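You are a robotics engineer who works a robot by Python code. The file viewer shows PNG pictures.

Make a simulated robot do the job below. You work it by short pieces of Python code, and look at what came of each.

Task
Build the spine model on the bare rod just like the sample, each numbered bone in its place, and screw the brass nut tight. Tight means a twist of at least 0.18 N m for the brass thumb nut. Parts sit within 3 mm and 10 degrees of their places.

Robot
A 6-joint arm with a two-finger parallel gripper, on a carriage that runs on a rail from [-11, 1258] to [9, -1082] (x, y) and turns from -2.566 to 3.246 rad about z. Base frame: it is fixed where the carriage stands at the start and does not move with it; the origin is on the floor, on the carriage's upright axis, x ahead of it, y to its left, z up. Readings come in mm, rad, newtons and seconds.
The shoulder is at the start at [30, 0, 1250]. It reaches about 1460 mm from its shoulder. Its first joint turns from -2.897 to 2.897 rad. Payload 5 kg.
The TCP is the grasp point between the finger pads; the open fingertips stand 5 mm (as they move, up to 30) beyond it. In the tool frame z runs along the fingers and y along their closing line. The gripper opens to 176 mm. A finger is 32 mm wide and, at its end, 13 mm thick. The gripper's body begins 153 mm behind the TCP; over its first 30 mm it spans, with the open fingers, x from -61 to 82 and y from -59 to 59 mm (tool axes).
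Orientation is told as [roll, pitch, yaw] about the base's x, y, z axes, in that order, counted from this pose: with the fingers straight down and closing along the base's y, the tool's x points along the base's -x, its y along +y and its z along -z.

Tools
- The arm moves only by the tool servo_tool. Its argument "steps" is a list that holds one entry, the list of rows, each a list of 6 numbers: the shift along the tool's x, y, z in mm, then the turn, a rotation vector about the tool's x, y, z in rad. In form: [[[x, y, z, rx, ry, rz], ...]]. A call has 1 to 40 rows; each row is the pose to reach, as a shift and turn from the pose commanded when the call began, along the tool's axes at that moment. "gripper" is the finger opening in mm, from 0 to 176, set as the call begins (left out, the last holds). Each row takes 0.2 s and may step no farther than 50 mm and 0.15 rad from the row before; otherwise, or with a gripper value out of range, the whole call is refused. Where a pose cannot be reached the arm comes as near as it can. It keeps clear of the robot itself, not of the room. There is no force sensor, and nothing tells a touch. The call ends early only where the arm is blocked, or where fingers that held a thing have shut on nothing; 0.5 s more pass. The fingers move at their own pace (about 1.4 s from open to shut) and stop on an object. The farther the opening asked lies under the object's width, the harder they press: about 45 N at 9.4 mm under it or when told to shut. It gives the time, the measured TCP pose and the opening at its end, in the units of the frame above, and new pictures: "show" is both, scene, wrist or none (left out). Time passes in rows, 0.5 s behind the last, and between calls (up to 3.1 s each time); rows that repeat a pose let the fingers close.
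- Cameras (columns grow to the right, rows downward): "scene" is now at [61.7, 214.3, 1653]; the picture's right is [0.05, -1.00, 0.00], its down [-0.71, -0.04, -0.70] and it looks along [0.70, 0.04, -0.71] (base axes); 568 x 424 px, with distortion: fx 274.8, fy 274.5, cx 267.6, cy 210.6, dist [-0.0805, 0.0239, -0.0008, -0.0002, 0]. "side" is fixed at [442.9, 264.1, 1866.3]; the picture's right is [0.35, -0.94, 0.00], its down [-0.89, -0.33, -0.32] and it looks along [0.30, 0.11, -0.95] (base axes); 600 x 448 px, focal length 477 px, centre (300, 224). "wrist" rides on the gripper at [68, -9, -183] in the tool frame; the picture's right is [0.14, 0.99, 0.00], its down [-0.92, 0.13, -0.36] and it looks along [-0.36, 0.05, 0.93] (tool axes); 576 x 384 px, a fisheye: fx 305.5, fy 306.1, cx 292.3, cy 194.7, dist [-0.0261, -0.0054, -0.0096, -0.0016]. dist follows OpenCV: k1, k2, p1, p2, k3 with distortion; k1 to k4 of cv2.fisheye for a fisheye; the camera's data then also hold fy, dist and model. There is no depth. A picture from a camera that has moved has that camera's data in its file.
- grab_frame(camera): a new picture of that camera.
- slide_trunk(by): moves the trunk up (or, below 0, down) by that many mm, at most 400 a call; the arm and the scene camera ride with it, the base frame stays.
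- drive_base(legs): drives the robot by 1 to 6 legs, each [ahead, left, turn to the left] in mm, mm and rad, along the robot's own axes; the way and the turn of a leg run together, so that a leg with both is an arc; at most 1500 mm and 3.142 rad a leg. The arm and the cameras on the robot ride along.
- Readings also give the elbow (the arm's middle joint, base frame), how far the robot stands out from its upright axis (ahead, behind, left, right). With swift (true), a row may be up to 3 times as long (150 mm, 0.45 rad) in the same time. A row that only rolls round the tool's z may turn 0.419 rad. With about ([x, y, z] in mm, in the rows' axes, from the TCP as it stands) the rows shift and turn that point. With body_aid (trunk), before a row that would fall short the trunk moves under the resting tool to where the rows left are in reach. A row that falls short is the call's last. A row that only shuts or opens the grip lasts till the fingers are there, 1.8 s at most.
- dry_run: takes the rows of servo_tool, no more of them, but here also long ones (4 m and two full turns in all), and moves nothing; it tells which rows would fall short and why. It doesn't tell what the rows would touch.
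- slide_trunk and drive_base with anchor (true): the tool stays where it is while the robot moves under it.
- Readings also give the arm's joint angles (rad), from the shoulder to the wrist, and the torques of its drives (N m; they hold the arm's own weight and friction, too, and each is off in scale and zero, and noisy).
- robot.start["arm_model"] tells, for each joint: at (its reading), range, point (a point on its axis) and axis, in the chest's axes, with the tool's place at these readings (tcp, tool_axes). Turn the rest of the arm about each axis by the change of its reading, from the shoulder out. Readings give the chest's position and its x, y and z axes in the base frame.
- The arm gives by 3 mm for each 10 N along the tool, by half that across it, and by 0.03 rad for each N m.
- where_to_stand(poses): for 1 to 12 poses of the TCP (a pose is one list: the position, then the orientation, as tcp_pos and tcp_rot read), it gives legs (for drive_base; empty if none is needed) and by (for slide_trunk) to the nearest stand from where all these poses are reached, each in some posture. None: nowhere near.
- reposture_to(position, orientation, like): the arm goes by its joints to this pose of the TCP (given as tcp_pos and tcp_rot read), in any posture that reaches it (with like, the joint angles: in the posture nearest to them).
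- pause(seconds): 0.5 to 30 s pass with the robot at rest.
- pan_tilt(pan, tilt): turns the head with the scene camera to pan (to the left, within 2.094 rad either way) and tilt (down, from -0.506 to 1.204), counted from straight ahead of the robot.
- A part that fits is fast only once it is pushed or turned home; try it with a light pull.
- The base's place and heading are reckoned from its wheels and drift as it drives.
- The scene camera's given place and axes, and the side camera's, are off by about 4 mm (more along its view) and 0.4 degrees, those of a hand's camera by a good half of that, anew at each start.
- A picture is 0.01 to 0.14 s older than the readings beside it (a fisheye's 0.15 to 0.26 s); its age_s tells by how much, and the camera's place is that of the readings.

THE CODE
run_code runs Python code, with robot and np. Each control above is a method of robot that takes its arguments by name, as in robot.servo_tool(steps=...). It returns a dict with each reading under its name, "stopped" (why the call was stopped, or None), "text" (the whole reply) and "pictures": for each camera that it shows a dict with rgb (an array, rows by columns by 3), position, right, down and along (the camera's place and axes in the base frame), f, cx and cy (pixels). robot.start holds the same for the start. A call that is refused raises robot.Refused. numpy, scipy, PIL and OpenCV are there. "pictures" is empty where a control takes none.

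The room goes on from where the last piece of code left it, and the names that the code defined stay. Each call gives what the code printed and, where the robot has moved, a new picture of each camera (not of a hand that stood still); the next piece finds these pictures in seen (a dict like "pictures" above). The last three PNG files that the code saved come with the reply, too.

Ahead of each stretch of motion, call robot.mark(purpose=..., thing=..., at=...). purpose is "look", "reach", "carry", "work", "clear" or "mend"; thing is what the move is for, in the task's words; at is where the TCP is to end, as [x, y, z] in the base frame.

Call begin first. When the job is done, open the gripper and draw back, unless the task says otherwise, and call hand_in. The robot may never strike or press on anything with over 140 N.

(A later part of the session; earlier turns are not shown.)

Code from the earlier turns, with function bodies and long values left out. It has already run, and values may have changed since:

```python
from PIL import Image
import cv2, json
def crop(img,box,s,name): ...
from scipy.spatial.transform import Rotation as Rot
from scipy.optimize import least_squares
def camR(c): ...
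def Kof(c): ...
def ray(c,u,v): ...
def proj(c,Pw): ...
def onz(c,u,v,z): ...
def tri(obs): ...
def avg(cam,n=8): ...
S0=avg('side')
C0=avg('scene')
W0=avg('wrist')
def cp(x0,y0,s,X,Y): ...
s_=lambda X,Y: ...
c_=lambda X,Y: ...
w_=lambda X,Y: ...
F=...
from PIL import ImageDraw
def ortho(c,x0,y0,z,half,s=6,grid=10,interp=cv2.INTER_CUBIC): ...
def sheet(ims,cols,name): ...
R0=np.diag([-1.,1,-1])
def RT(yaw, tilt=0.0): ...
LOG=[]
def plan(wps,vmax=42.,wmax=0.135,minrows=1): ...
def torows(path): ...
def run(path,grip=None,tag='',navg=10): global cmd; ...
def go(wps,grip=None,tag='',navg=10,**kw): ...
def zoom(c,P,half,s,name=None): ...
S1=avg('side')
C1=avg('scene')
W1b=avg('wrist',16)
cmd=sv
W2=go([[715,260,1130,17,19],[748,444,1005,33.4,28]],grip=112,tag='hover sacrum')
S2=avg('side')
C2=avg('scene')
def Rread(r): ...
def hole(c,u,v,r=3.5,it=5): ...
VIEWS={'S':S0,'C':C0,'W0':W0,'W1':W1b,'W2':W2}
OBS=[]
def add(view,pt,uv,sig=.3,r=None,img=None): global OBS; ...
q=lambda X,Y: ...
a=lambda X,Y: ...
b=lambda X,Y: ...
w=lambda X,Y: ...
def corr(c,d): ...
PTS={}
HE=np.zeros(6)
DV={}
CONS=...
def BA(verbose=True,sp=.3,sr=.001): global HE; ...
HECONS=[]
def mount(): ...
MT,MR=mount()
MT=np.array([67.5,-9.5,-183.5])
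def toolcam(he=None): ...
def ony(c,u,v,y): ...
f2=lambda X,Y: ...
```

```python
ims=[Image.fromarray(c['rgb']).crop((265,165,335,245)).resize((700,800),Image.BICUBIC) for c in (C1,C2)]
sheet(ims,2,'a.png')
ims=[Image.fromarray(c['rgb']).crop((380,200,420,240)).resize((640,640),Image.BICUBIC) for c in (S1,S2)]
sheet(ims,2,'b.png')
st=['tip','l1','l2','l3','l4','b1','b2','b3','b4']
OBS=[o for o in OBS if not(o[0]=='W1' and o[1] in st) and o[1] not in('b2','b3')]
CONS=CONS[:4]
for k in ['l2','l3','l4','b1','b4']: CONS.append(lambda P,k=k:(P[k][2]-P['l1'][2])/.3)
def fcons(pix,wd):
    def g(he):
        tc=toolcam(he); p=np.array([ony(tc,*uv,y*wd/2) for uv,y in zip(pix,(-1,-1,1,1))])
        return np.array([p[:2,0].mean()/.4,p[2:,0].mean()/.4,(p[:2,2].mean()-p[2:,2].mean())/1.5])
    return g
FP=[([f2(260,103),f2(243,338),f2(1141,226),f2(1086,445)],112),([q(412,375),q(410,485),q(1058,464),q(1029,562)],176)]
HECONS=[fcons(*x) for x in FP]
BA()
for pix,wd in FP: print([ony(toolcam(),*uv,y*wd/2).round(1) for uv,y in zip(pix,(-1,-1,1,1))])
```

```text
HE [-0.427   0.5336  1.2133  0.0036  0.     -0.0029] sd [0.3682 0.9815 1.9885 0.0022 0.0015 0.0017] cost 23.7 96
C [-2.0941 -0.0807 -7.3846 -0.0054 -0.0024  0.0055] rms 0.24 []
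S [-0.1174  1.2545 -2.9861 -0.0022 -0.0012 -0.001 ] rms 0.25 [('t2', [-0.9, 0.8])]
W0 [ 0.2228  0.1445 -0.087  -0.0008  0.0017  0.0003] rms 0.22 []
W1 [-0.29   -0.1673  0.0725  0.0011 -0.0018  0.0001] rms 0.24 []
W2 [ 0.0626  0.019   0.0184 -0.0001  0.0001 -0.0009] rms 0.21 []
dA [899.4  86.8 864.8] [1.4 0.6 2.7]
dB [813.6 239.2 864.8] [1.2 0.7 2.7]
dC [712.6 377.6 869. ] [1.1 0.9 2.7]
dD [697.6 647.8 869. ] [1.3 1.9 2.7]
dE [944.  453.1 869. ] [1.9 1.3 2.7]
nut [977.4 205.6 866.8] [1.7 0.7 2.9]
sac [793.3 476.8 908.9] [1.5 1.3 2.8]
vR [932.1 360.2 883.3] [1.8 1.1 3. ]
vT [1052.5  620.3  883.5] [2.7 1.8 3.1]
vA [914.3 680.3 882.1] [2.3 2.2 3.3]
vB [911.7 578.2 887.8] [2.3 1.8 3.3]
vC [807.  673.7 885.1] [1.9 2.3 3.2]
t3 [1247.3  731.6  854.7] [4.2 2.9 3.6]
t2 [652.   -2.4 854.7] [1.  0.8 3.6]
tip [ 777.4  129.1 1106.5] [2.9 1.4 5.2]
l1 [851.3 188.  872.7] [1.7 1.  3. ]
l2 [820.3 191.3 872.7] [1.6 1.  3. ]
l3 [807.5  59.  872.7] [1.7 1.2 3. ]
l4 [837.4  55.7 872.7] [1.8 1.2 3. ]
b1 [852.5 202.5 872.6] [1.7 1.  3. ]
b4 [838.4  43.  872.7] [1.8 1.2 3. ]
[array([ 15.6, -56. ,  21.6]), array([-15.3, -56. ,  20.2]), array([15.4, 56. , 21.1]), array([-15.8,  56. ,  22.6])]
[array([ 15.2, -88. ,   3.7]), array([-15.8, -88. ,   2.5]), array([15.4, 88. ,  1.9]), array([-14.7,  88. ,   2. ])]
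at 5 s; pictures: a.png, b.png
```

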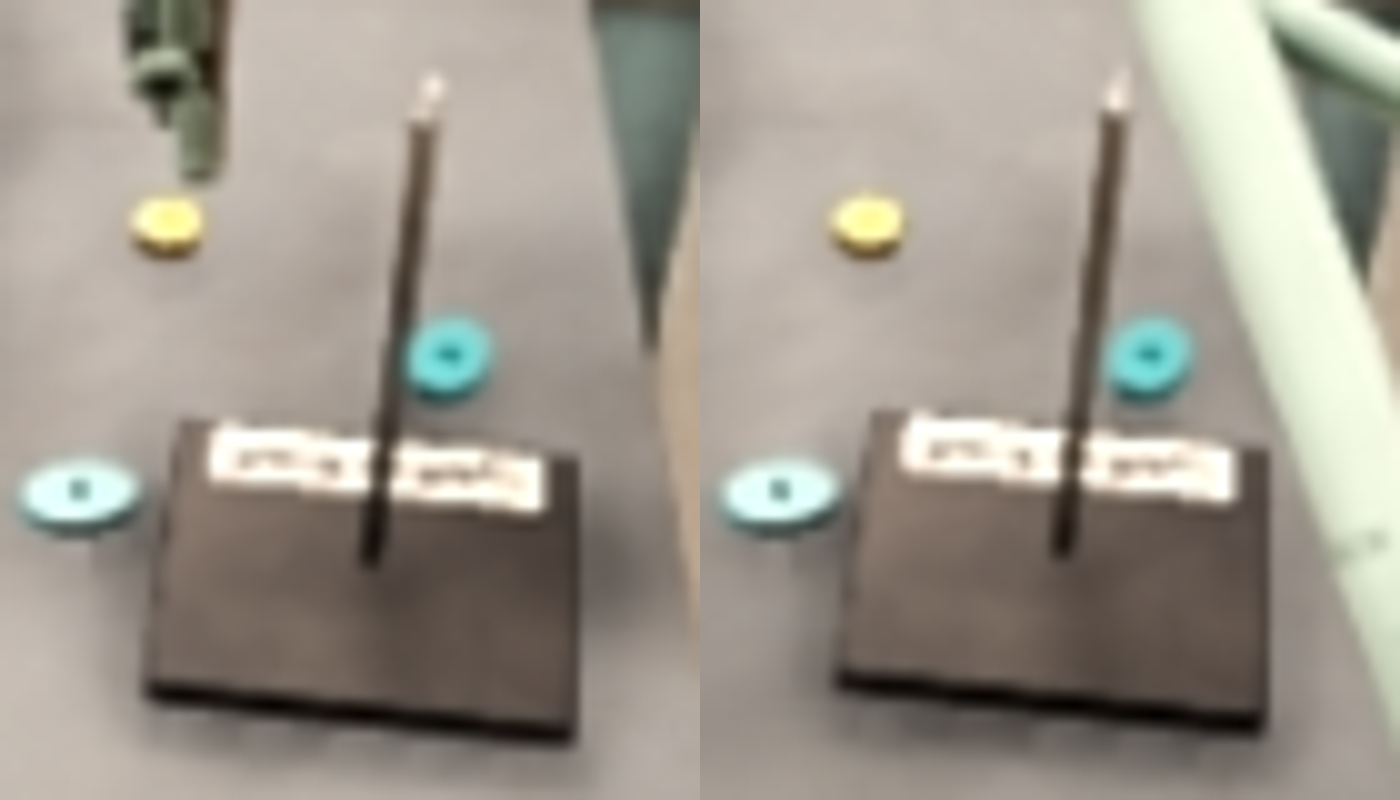

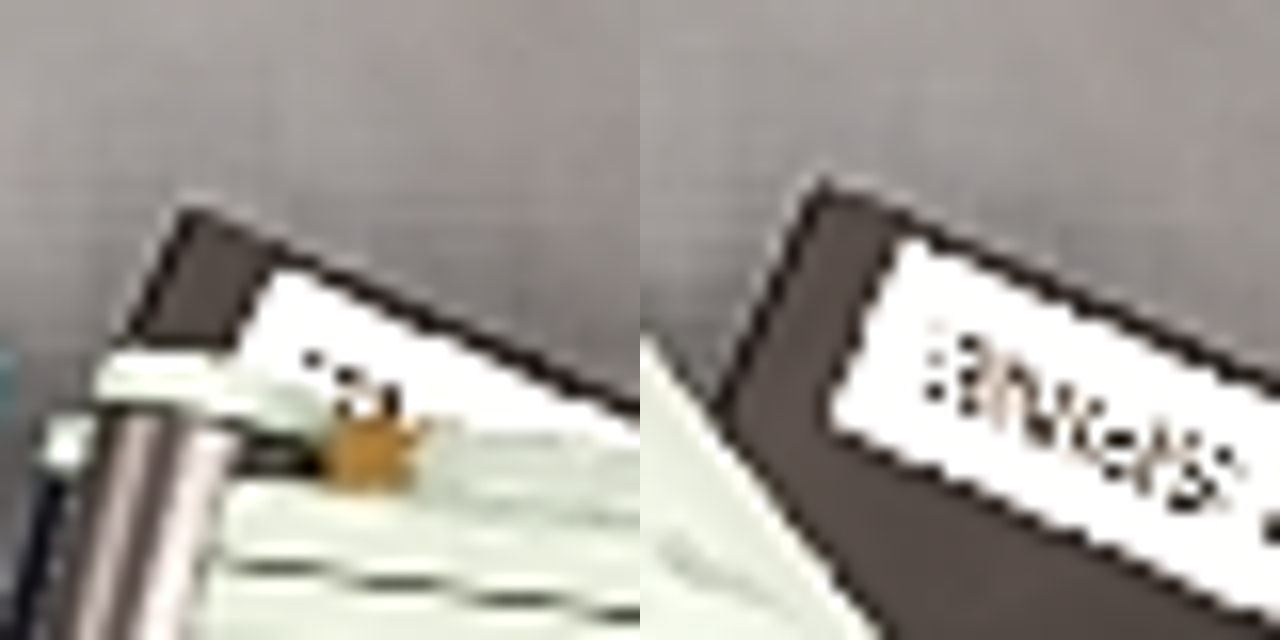

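```python
def cam(v): return corr(VIEWS[v],(HE if v[0]=='W' else 0)+DV.get(v,np.zeros(6)))
z2=lambda X,Y:cp(232,85,9,X,Y); zs=lambda X,Y:cp(235,125,10,X,Y); zc=lambda X,Y:cp(195,195,24,X,Y)
pts={'Lp':(z2(186,484),zs(513,638),zc(682,285)),'La':(z2(190,598),zs(492,588),zc(612,213)),'Rp':(z2(972,553),zs(128,755),zc(195,510)),'Ra':(z2(940,670),zs(110,692),zc(143,430))}
Wg={}
for k,(u,s,c) in pts.items():
    X,res=tri([(cam('W2'),*u),(cam('S'),*s)]); print(k,X.round(1),res,onz(cam('W2'),*u,905).round(1)); Wg[k]=onz(cam('W2'),*u,905)
for a_,b_ in (('Lp','Rp'),('La','Ra')):
    d=Wg[b_]-Wg[a_]; print(np.linalg.norm(d),np.degrees(np.arctan2(d[1],d[0]))-90,((Wg[b_]+Wg[a_])/2).round(1))
sheet([ortho(cam('W2'),793.3,476.8,908.9,55,s=6),ortho(cam('S'),793.3,476.8,908.9,55,s=6),ortho(cam('W1'),793.3,476.8,908.9,55,s=6),zoom(cam('W1'),[1078,370,930],35,9)],2,'a.png')
def tipz(w): return -70+np.sqrt(100**2-(w/2-22)**2)
```

```text
Lp [813.8 436.5 895.8] [array([-0.14, -0.04]), array([-0.07,  0.  ])] [806.8 433.6 905. ]
La [819.7 443.3 905.2] [array([-0.04, -0.01]), array([-0.02,  0.  ])] [819.9 443.4 905. ]
Rp [757.  504.  901.5] [array([ 0.19, -0.07]), array([ 0.07, -0.06])] [755.3 501.7 905. ]
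Ra [768.9 512.1 904.7] [array([ 0.92, -0.26]), array([ 0.35, -0.28])] [769.6 511.5 905. ]
85.43060778560081 37.078000866529294 [781.1 467.7 905. ]
84.64562797558072 36.45510156315183 [794.7 477.4 905. ]
zoom origin 338 271 s 9
at 5 s; pictures: a.png
```

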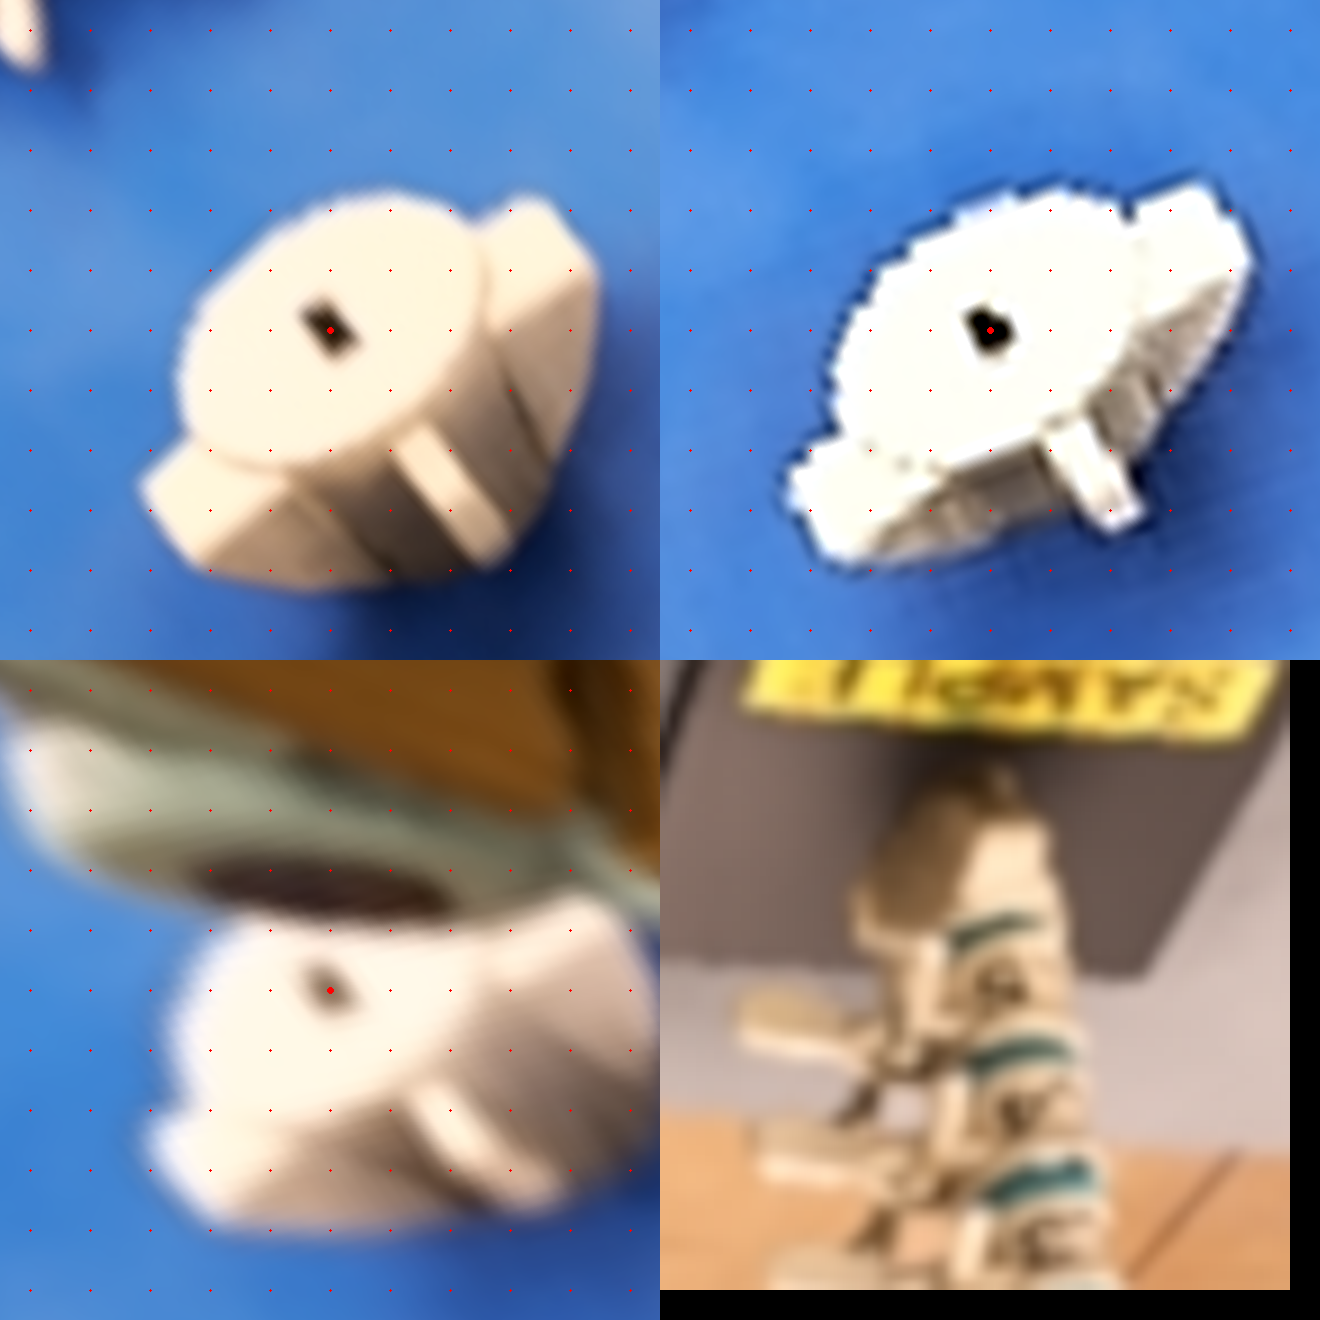

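```python
robot.mark(purpose='reach',thing='sacrum (bottom bone)',at=[782.3,468.4,915.2])
W3=go([[782.3,468.4,915.2,36.5,28]],grip=100,tag='at sacrum',vmax=32)
VIEWS['W3']=W3
def auto(view,names,img=None,show=True):
    c=cam(view)
    for k in names:
        u,v=proj(c,PTS[k])[0]; dist=np.linalg.norm(PTS[k]-c['position'])
        if not(4<u<c['rgb'].shape[1]-4 and 4<v<c['rgb'].shape[0]-4): print('out',k); continue
        add(view,k,(u,v),.3,r=max(2.5,(3.5 if k=='nut' else 6.2)*c['f']/dist+.5),img=img)
def overlay(view,name,s=2.5):
    c=cam(view); im=Image.fromarray(c['rgb']); im=im.resize((int(im.width*s),int(im.height*s)),Image.BICUBIC); d=ImageDraw.Draw(im)
    for k,P in PTS.items():
        u,v=(proj(c,P)[0]+.5)*s; d.ellipse([u-1.5,v-1.5,u+1.5,v+1.5],fill=(255,0,0)); d.text((u+8,v-14),k,fill=(255,0,0))
    im.save(name)
overlay('W3','a.png')
```

```text
2 at sacrum rows 5 stopped None t 6.0 cmd [782.3 468.4 915.2  36.5  28. ] err [-0.6  0.2 -0.1] rot [  0.06 -28.19  36.38] w 99.9 tq [-11.98, -62.61, 2.45, -15.53, -0.16, -0.89, 0.35]
at 6 s; pictures: scene, wrist, side, a.png
```

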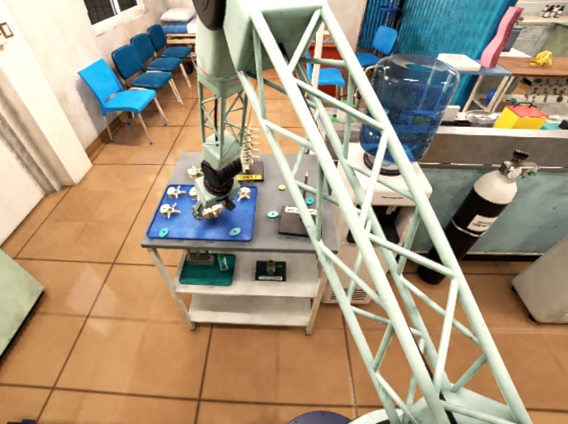

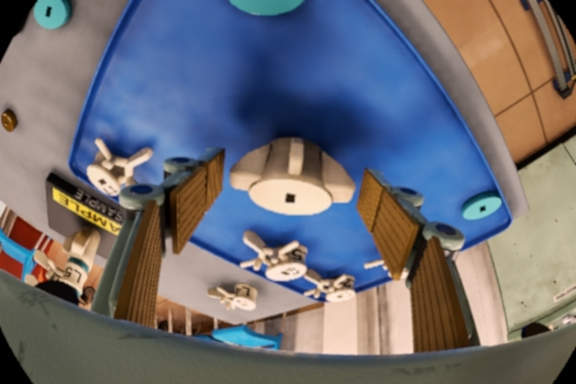

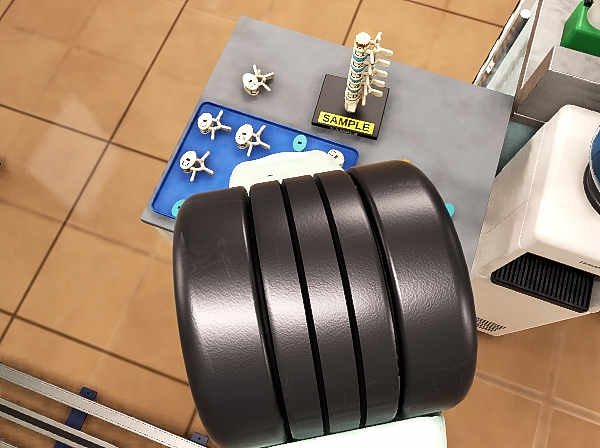

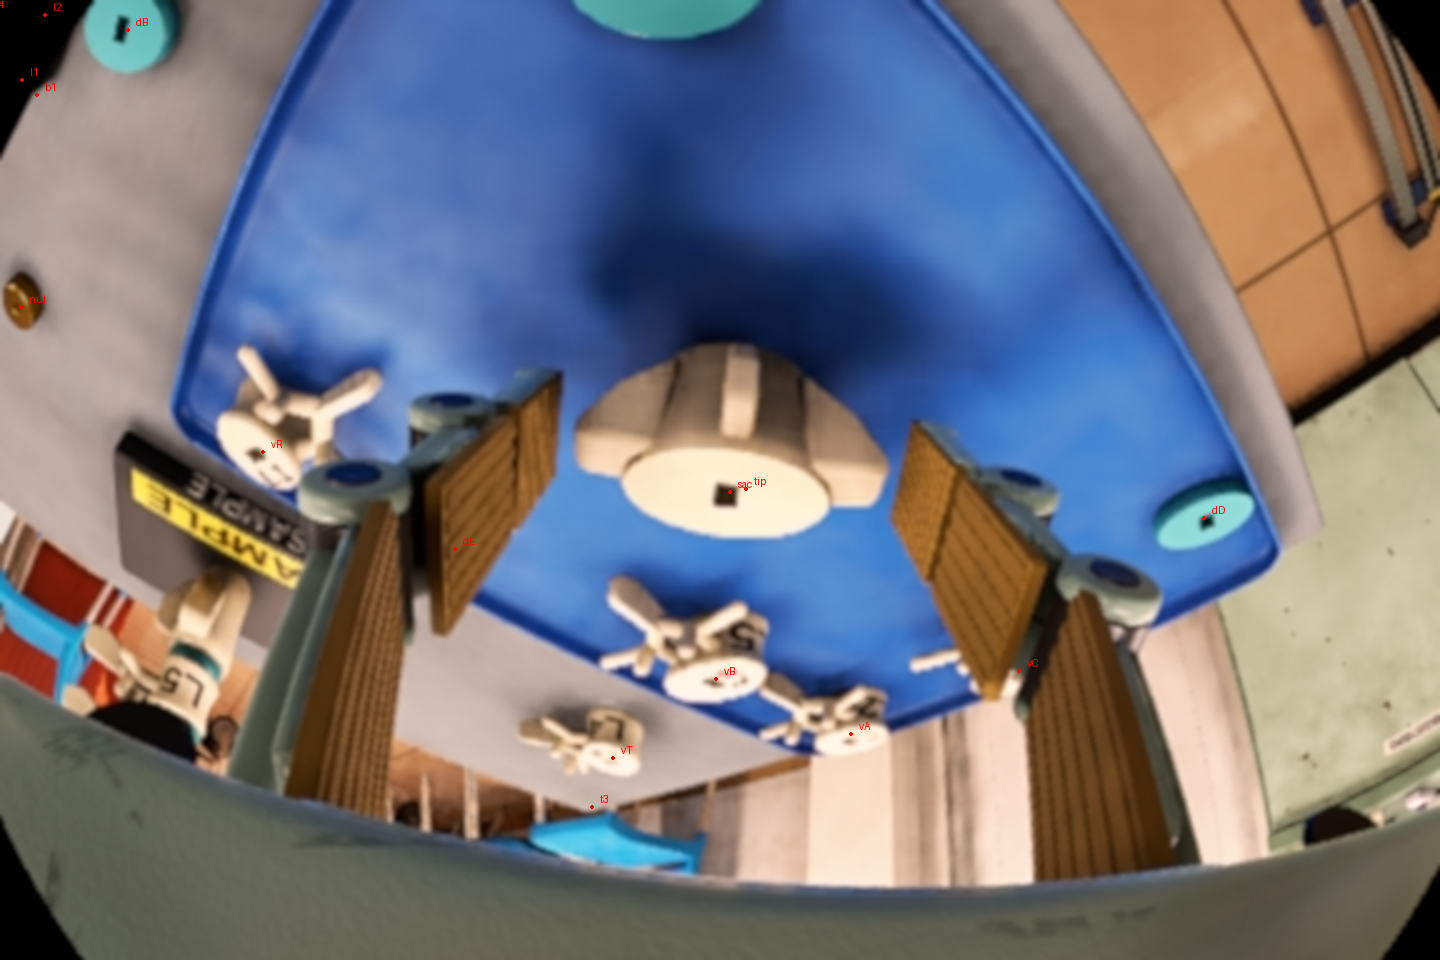

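```python
for k,X,Y,r in [('dB',122,28,7),('dD',1207,521,5),('sac',725,494,8),('vR',256,454,4),('vB',711,682,None),('vA',849,740,None)]: add('W3',k,q(X,Y),.3 if r else .7,r=r)
add('W3','t3',q(588,811),.8)
BA(sp=.5,sr=.002)
robot.mark(purpose='reach',thing='sacrum (bottom bone)',at=[782.3,468.4,915.2])
W4=run([cmd],grip=75,tag='grip sacrum')
sheet([Image.fromarray(c['rgb']).crop((200,120,390,235)).resize((1330,805),Image.BICUBIC) for c in (W3,W4)],1,'a.png')
```

```text
HE [-0.4194  1.3269 -0.6135  0.0041  0.     -0.0032] sd [0.405  1.0069 2.0667 0.0022 0.0017 0.0018] cost 24.9 110
C [-2.3079 -0.8507 -4.3999 -0.0045 -0.0014  0.0055] rms 0.24 []
S [-0.4937  1.3802 -0.4388 -0.0026  0.0003 -0.0011] rms 0.24 [('t2', [-0.8, 0.8])]
W0 [ 0.3746  0.1274 -0.0415 -0.0007  0.0033  0.0004] rms 0.19 []
W1 [-0.2321 -0.115   0.0582  0.0013 -0.0019  0.0005] rms 0.24 []
W2 [-0.2603  0.1217 -0.7867 -0.0005 -0.0016 -0.0017] rms 0.25 []
W3 [ 0.1089 -0.2116  0.7027  0.0013  0.0005 -0.0012] rms 0.22 []
dA [896.9  86.9 869.7] [1.4 0.7 2.6]
dB [811.5 238.3 869.7] [1.2 0.7 2.6]
dC [711.2 375.8 874.2] [1.  0.8 2.5]
dD [696.2 643.5 874.2] [1.2 1.7 2.5]
dE [940.8 450.4 874.2] [1.8 1.2 2.5]
nut [974.3 204.9 871.7] [1.6 0.8 2.7]
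sac [791.4 474.3 913.3] [1.4 1.1 2.6]
vR [929.1 358.3 888.5] [1.5 0.8 2.5]
vT [1048.6  616.4  888.1] [2.5 1.8 3. ]
vA [911.  675.4 887.8] [2.  1.9 2.8]
vB [909.2 574.7 892.1] [1.9 1.6 2.8]
vC [804.9 669.3 890.1] [1.7 2.1 3.1]
t3 [1241.5  726.1  860.3] [3.8 2.7 3.3]
t2 [651.   -1.7 860.3] [1.1 0.9 3.3]
tip [ 775.8  129.2 1109.3] [2.9 1.4 5.1]
l1 [849.2 187.5 877.2] [1.7 1.  2.9]
l2 [818.4 190.8 877.2] [1.6 1.  2.9]
l3 [805.7  59.3 877.2] [1.8 1.2 2.9]
l4 [835.4  56.  877.2] [1.8 1.2 2.9]
b1 [850.5 201.8 877.2] [1.7 1.  2.9]
b4 [836.4  43.4 877.2] [1.9 1.3 2.9]
3 grip sacrum rows 1 stopped None t 6.7 cmd [782.3 468.4 915.2  36.5  28. ] err [-0.5  0.2 -0.4] rot [  0.06 -28.3   36.38] w 85.2 tq [-12.09, -62.04, 2.4, -14.78, -0.06, -0.75, 0.1]
at 7 s; pictures: scene, wrist, side, a.png
```

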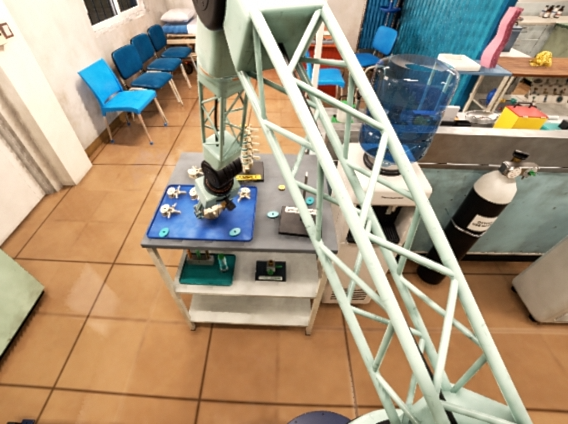

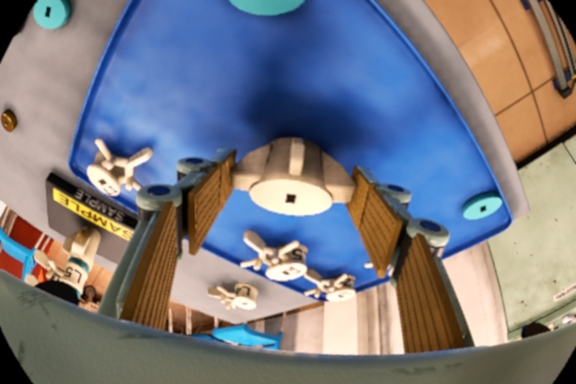

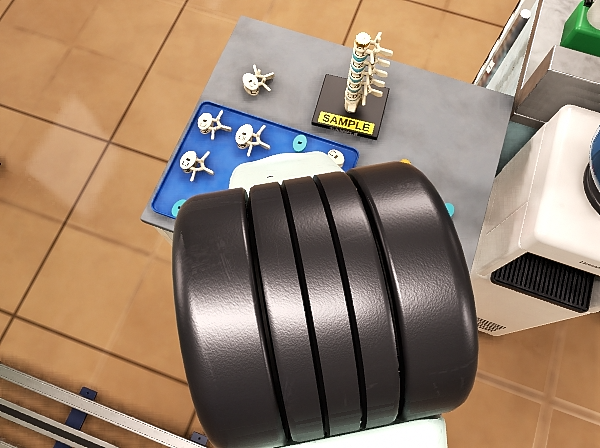

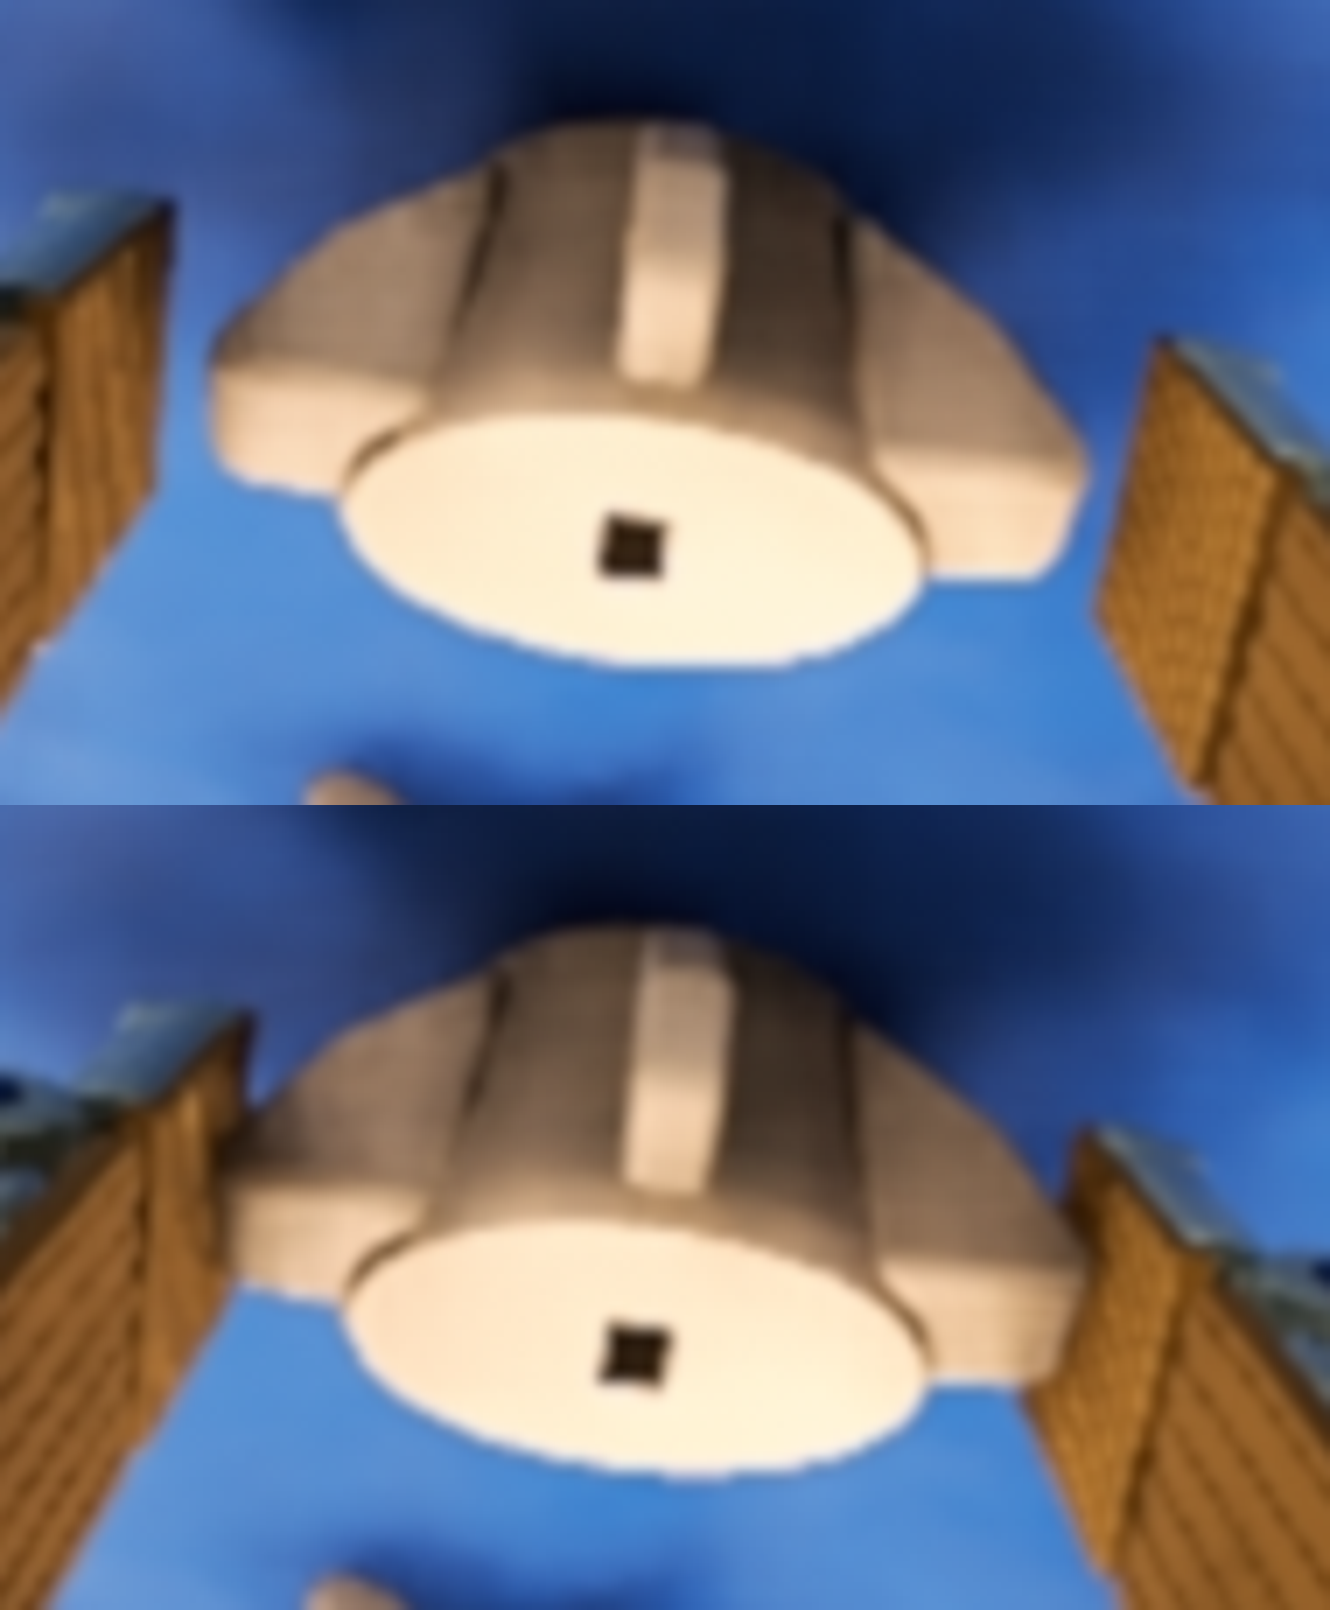

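```python
p=plan([[782,464,965,34,28],[760,330,1100,-20,28],[750,205,1180,-62,28],[776,140,1197,-95.5,28],[776,140,926,-95.5,28]])
print(robot.dry_run(steps=[torows(p)])['text'])
robot.mark(purpose='carry',thing='sacrum (bottom bone)',at=[776,140,926])
W5=go([[782,464,965,34,28],[762,335,1095,-18,28],[752,205,1180,-62,28]],tag='carry sacrum')
VIEWS['W5']=W5; overlay('W5','a.png')
```

```text
every row is in reach
4 carry sacrum rows 16 stopped None t 12.0 cmd [ 752.  205. 1180.  -62.   28.] err [ 0.6  0.6 -1.4] rot [ -0.29 -27.96 -61.65] w 85.2 tq [-10.64, -53.84, 2.65, -19.87, -1.24, -0.25, 0.24]
at 12 s; pictures: scene, wrist, side, a.png
```

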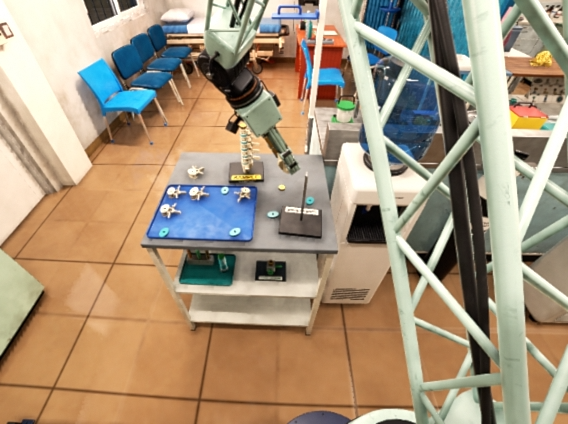

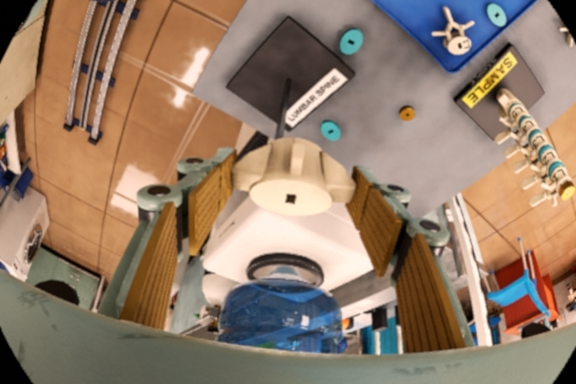

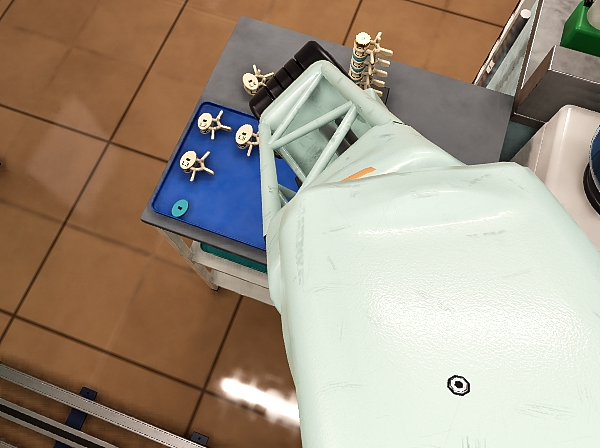

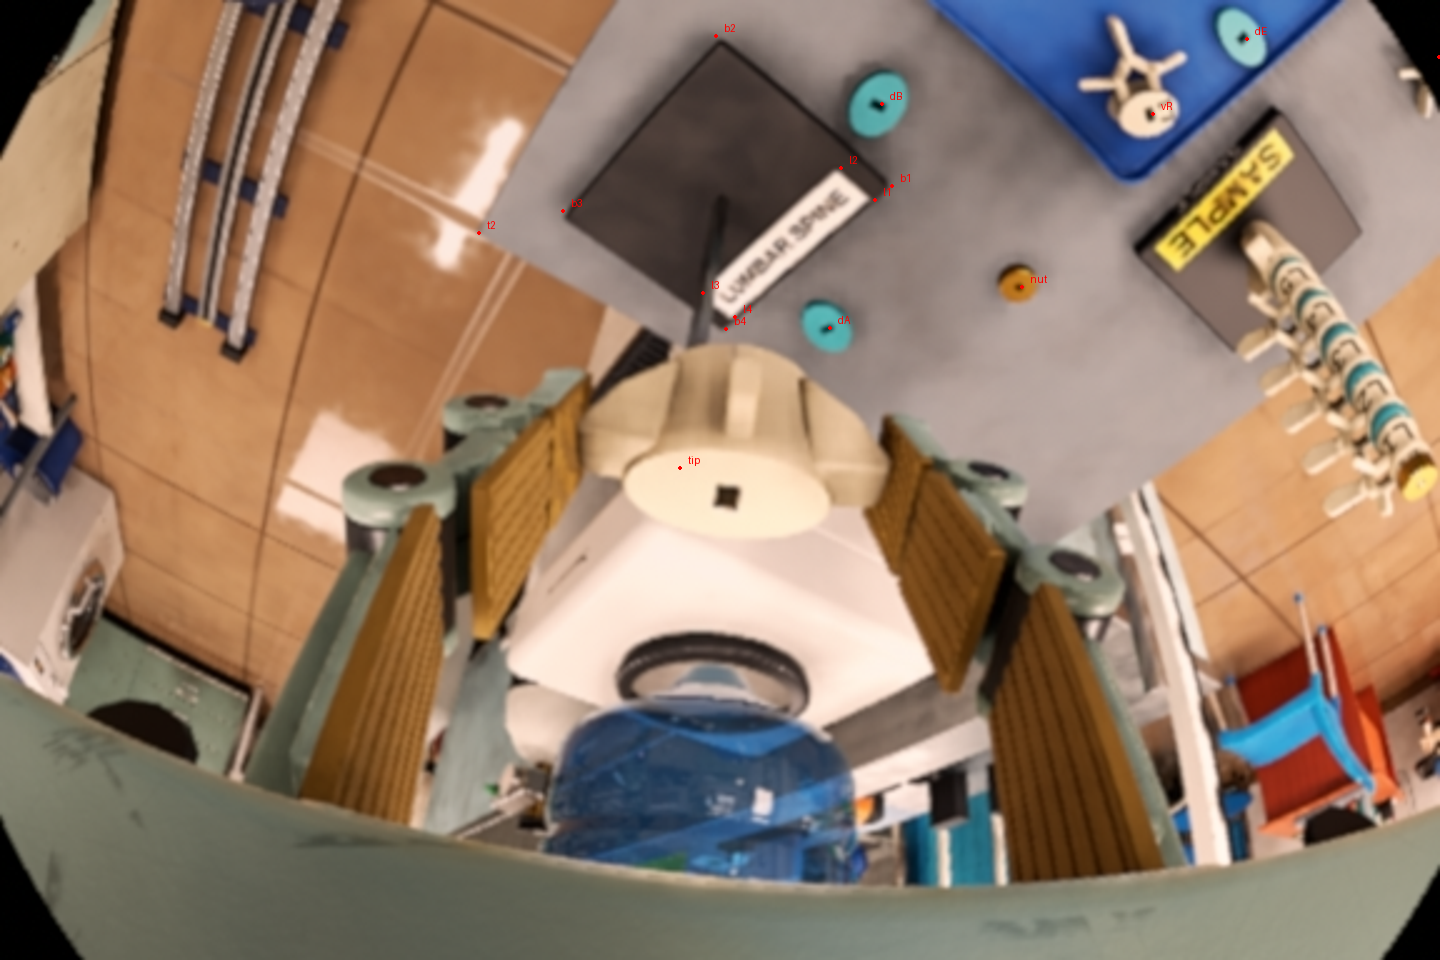

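```python
S5=avg('side')
auto('W5',['dA','dB','dE','nut','vR'])
BA(False,sp=.5,sr=.002)
print({k:PTS[k].round(1) for k in('tip','sac','dA','l1')})
W6=go([[776,140,1200,-95.5,28]],tag='over rod')
VIEWS['W6']=W6; overlay('W6','a.png')
crop(W6['rgb'],(225,10,385,160),8,'b.png')
sheet([Image.fromarray(S5['rgb']).crop((170,55,290,190)).resize((840,945),Image.LANCZOS),Image.fromarray(W5['rgb']).crop((456,70,576,205)).resize((840,945),Image.BICUBIC).rotate(180)],2,'c.png')
```

```text
moved W5 dA -1.31 0.45
moved W5 dB -1.63 0.69
moved W5 dE -1.62 -0.22
moved W5 nut -1.35 0.2
moved W5 vR -1.43 0.23
HE [-0.4312  2.2006 -2.187   0.0055  0.0002 -0.0026] sd [0.3919 0.6574 1.433  0.0019 0.0016 0.0016] cost 26.3 120
{'tip': array([ 775. ,  129. , 1110.5]), 'sac': array([790.4, 473.6, 915.1]), 'dA': array([895.6,  86.6, 871.5]), 'l1': array([848. , 187.1, 879.1])}
5 over rod rows 6 stopped None t 13.7 cmd [ 776.   140.  1200.   -95.5   28. ] err [ 0.  -0.2  0.1] rot [  0.   -28.07 -95.74] w 85.2 tq [-12.74, -61.44, 1.48, -22.46, -1.28, -0.65, 0.29]
at 14 s; pictures: scene, wrist, side, a.png, b.png, c.png
```

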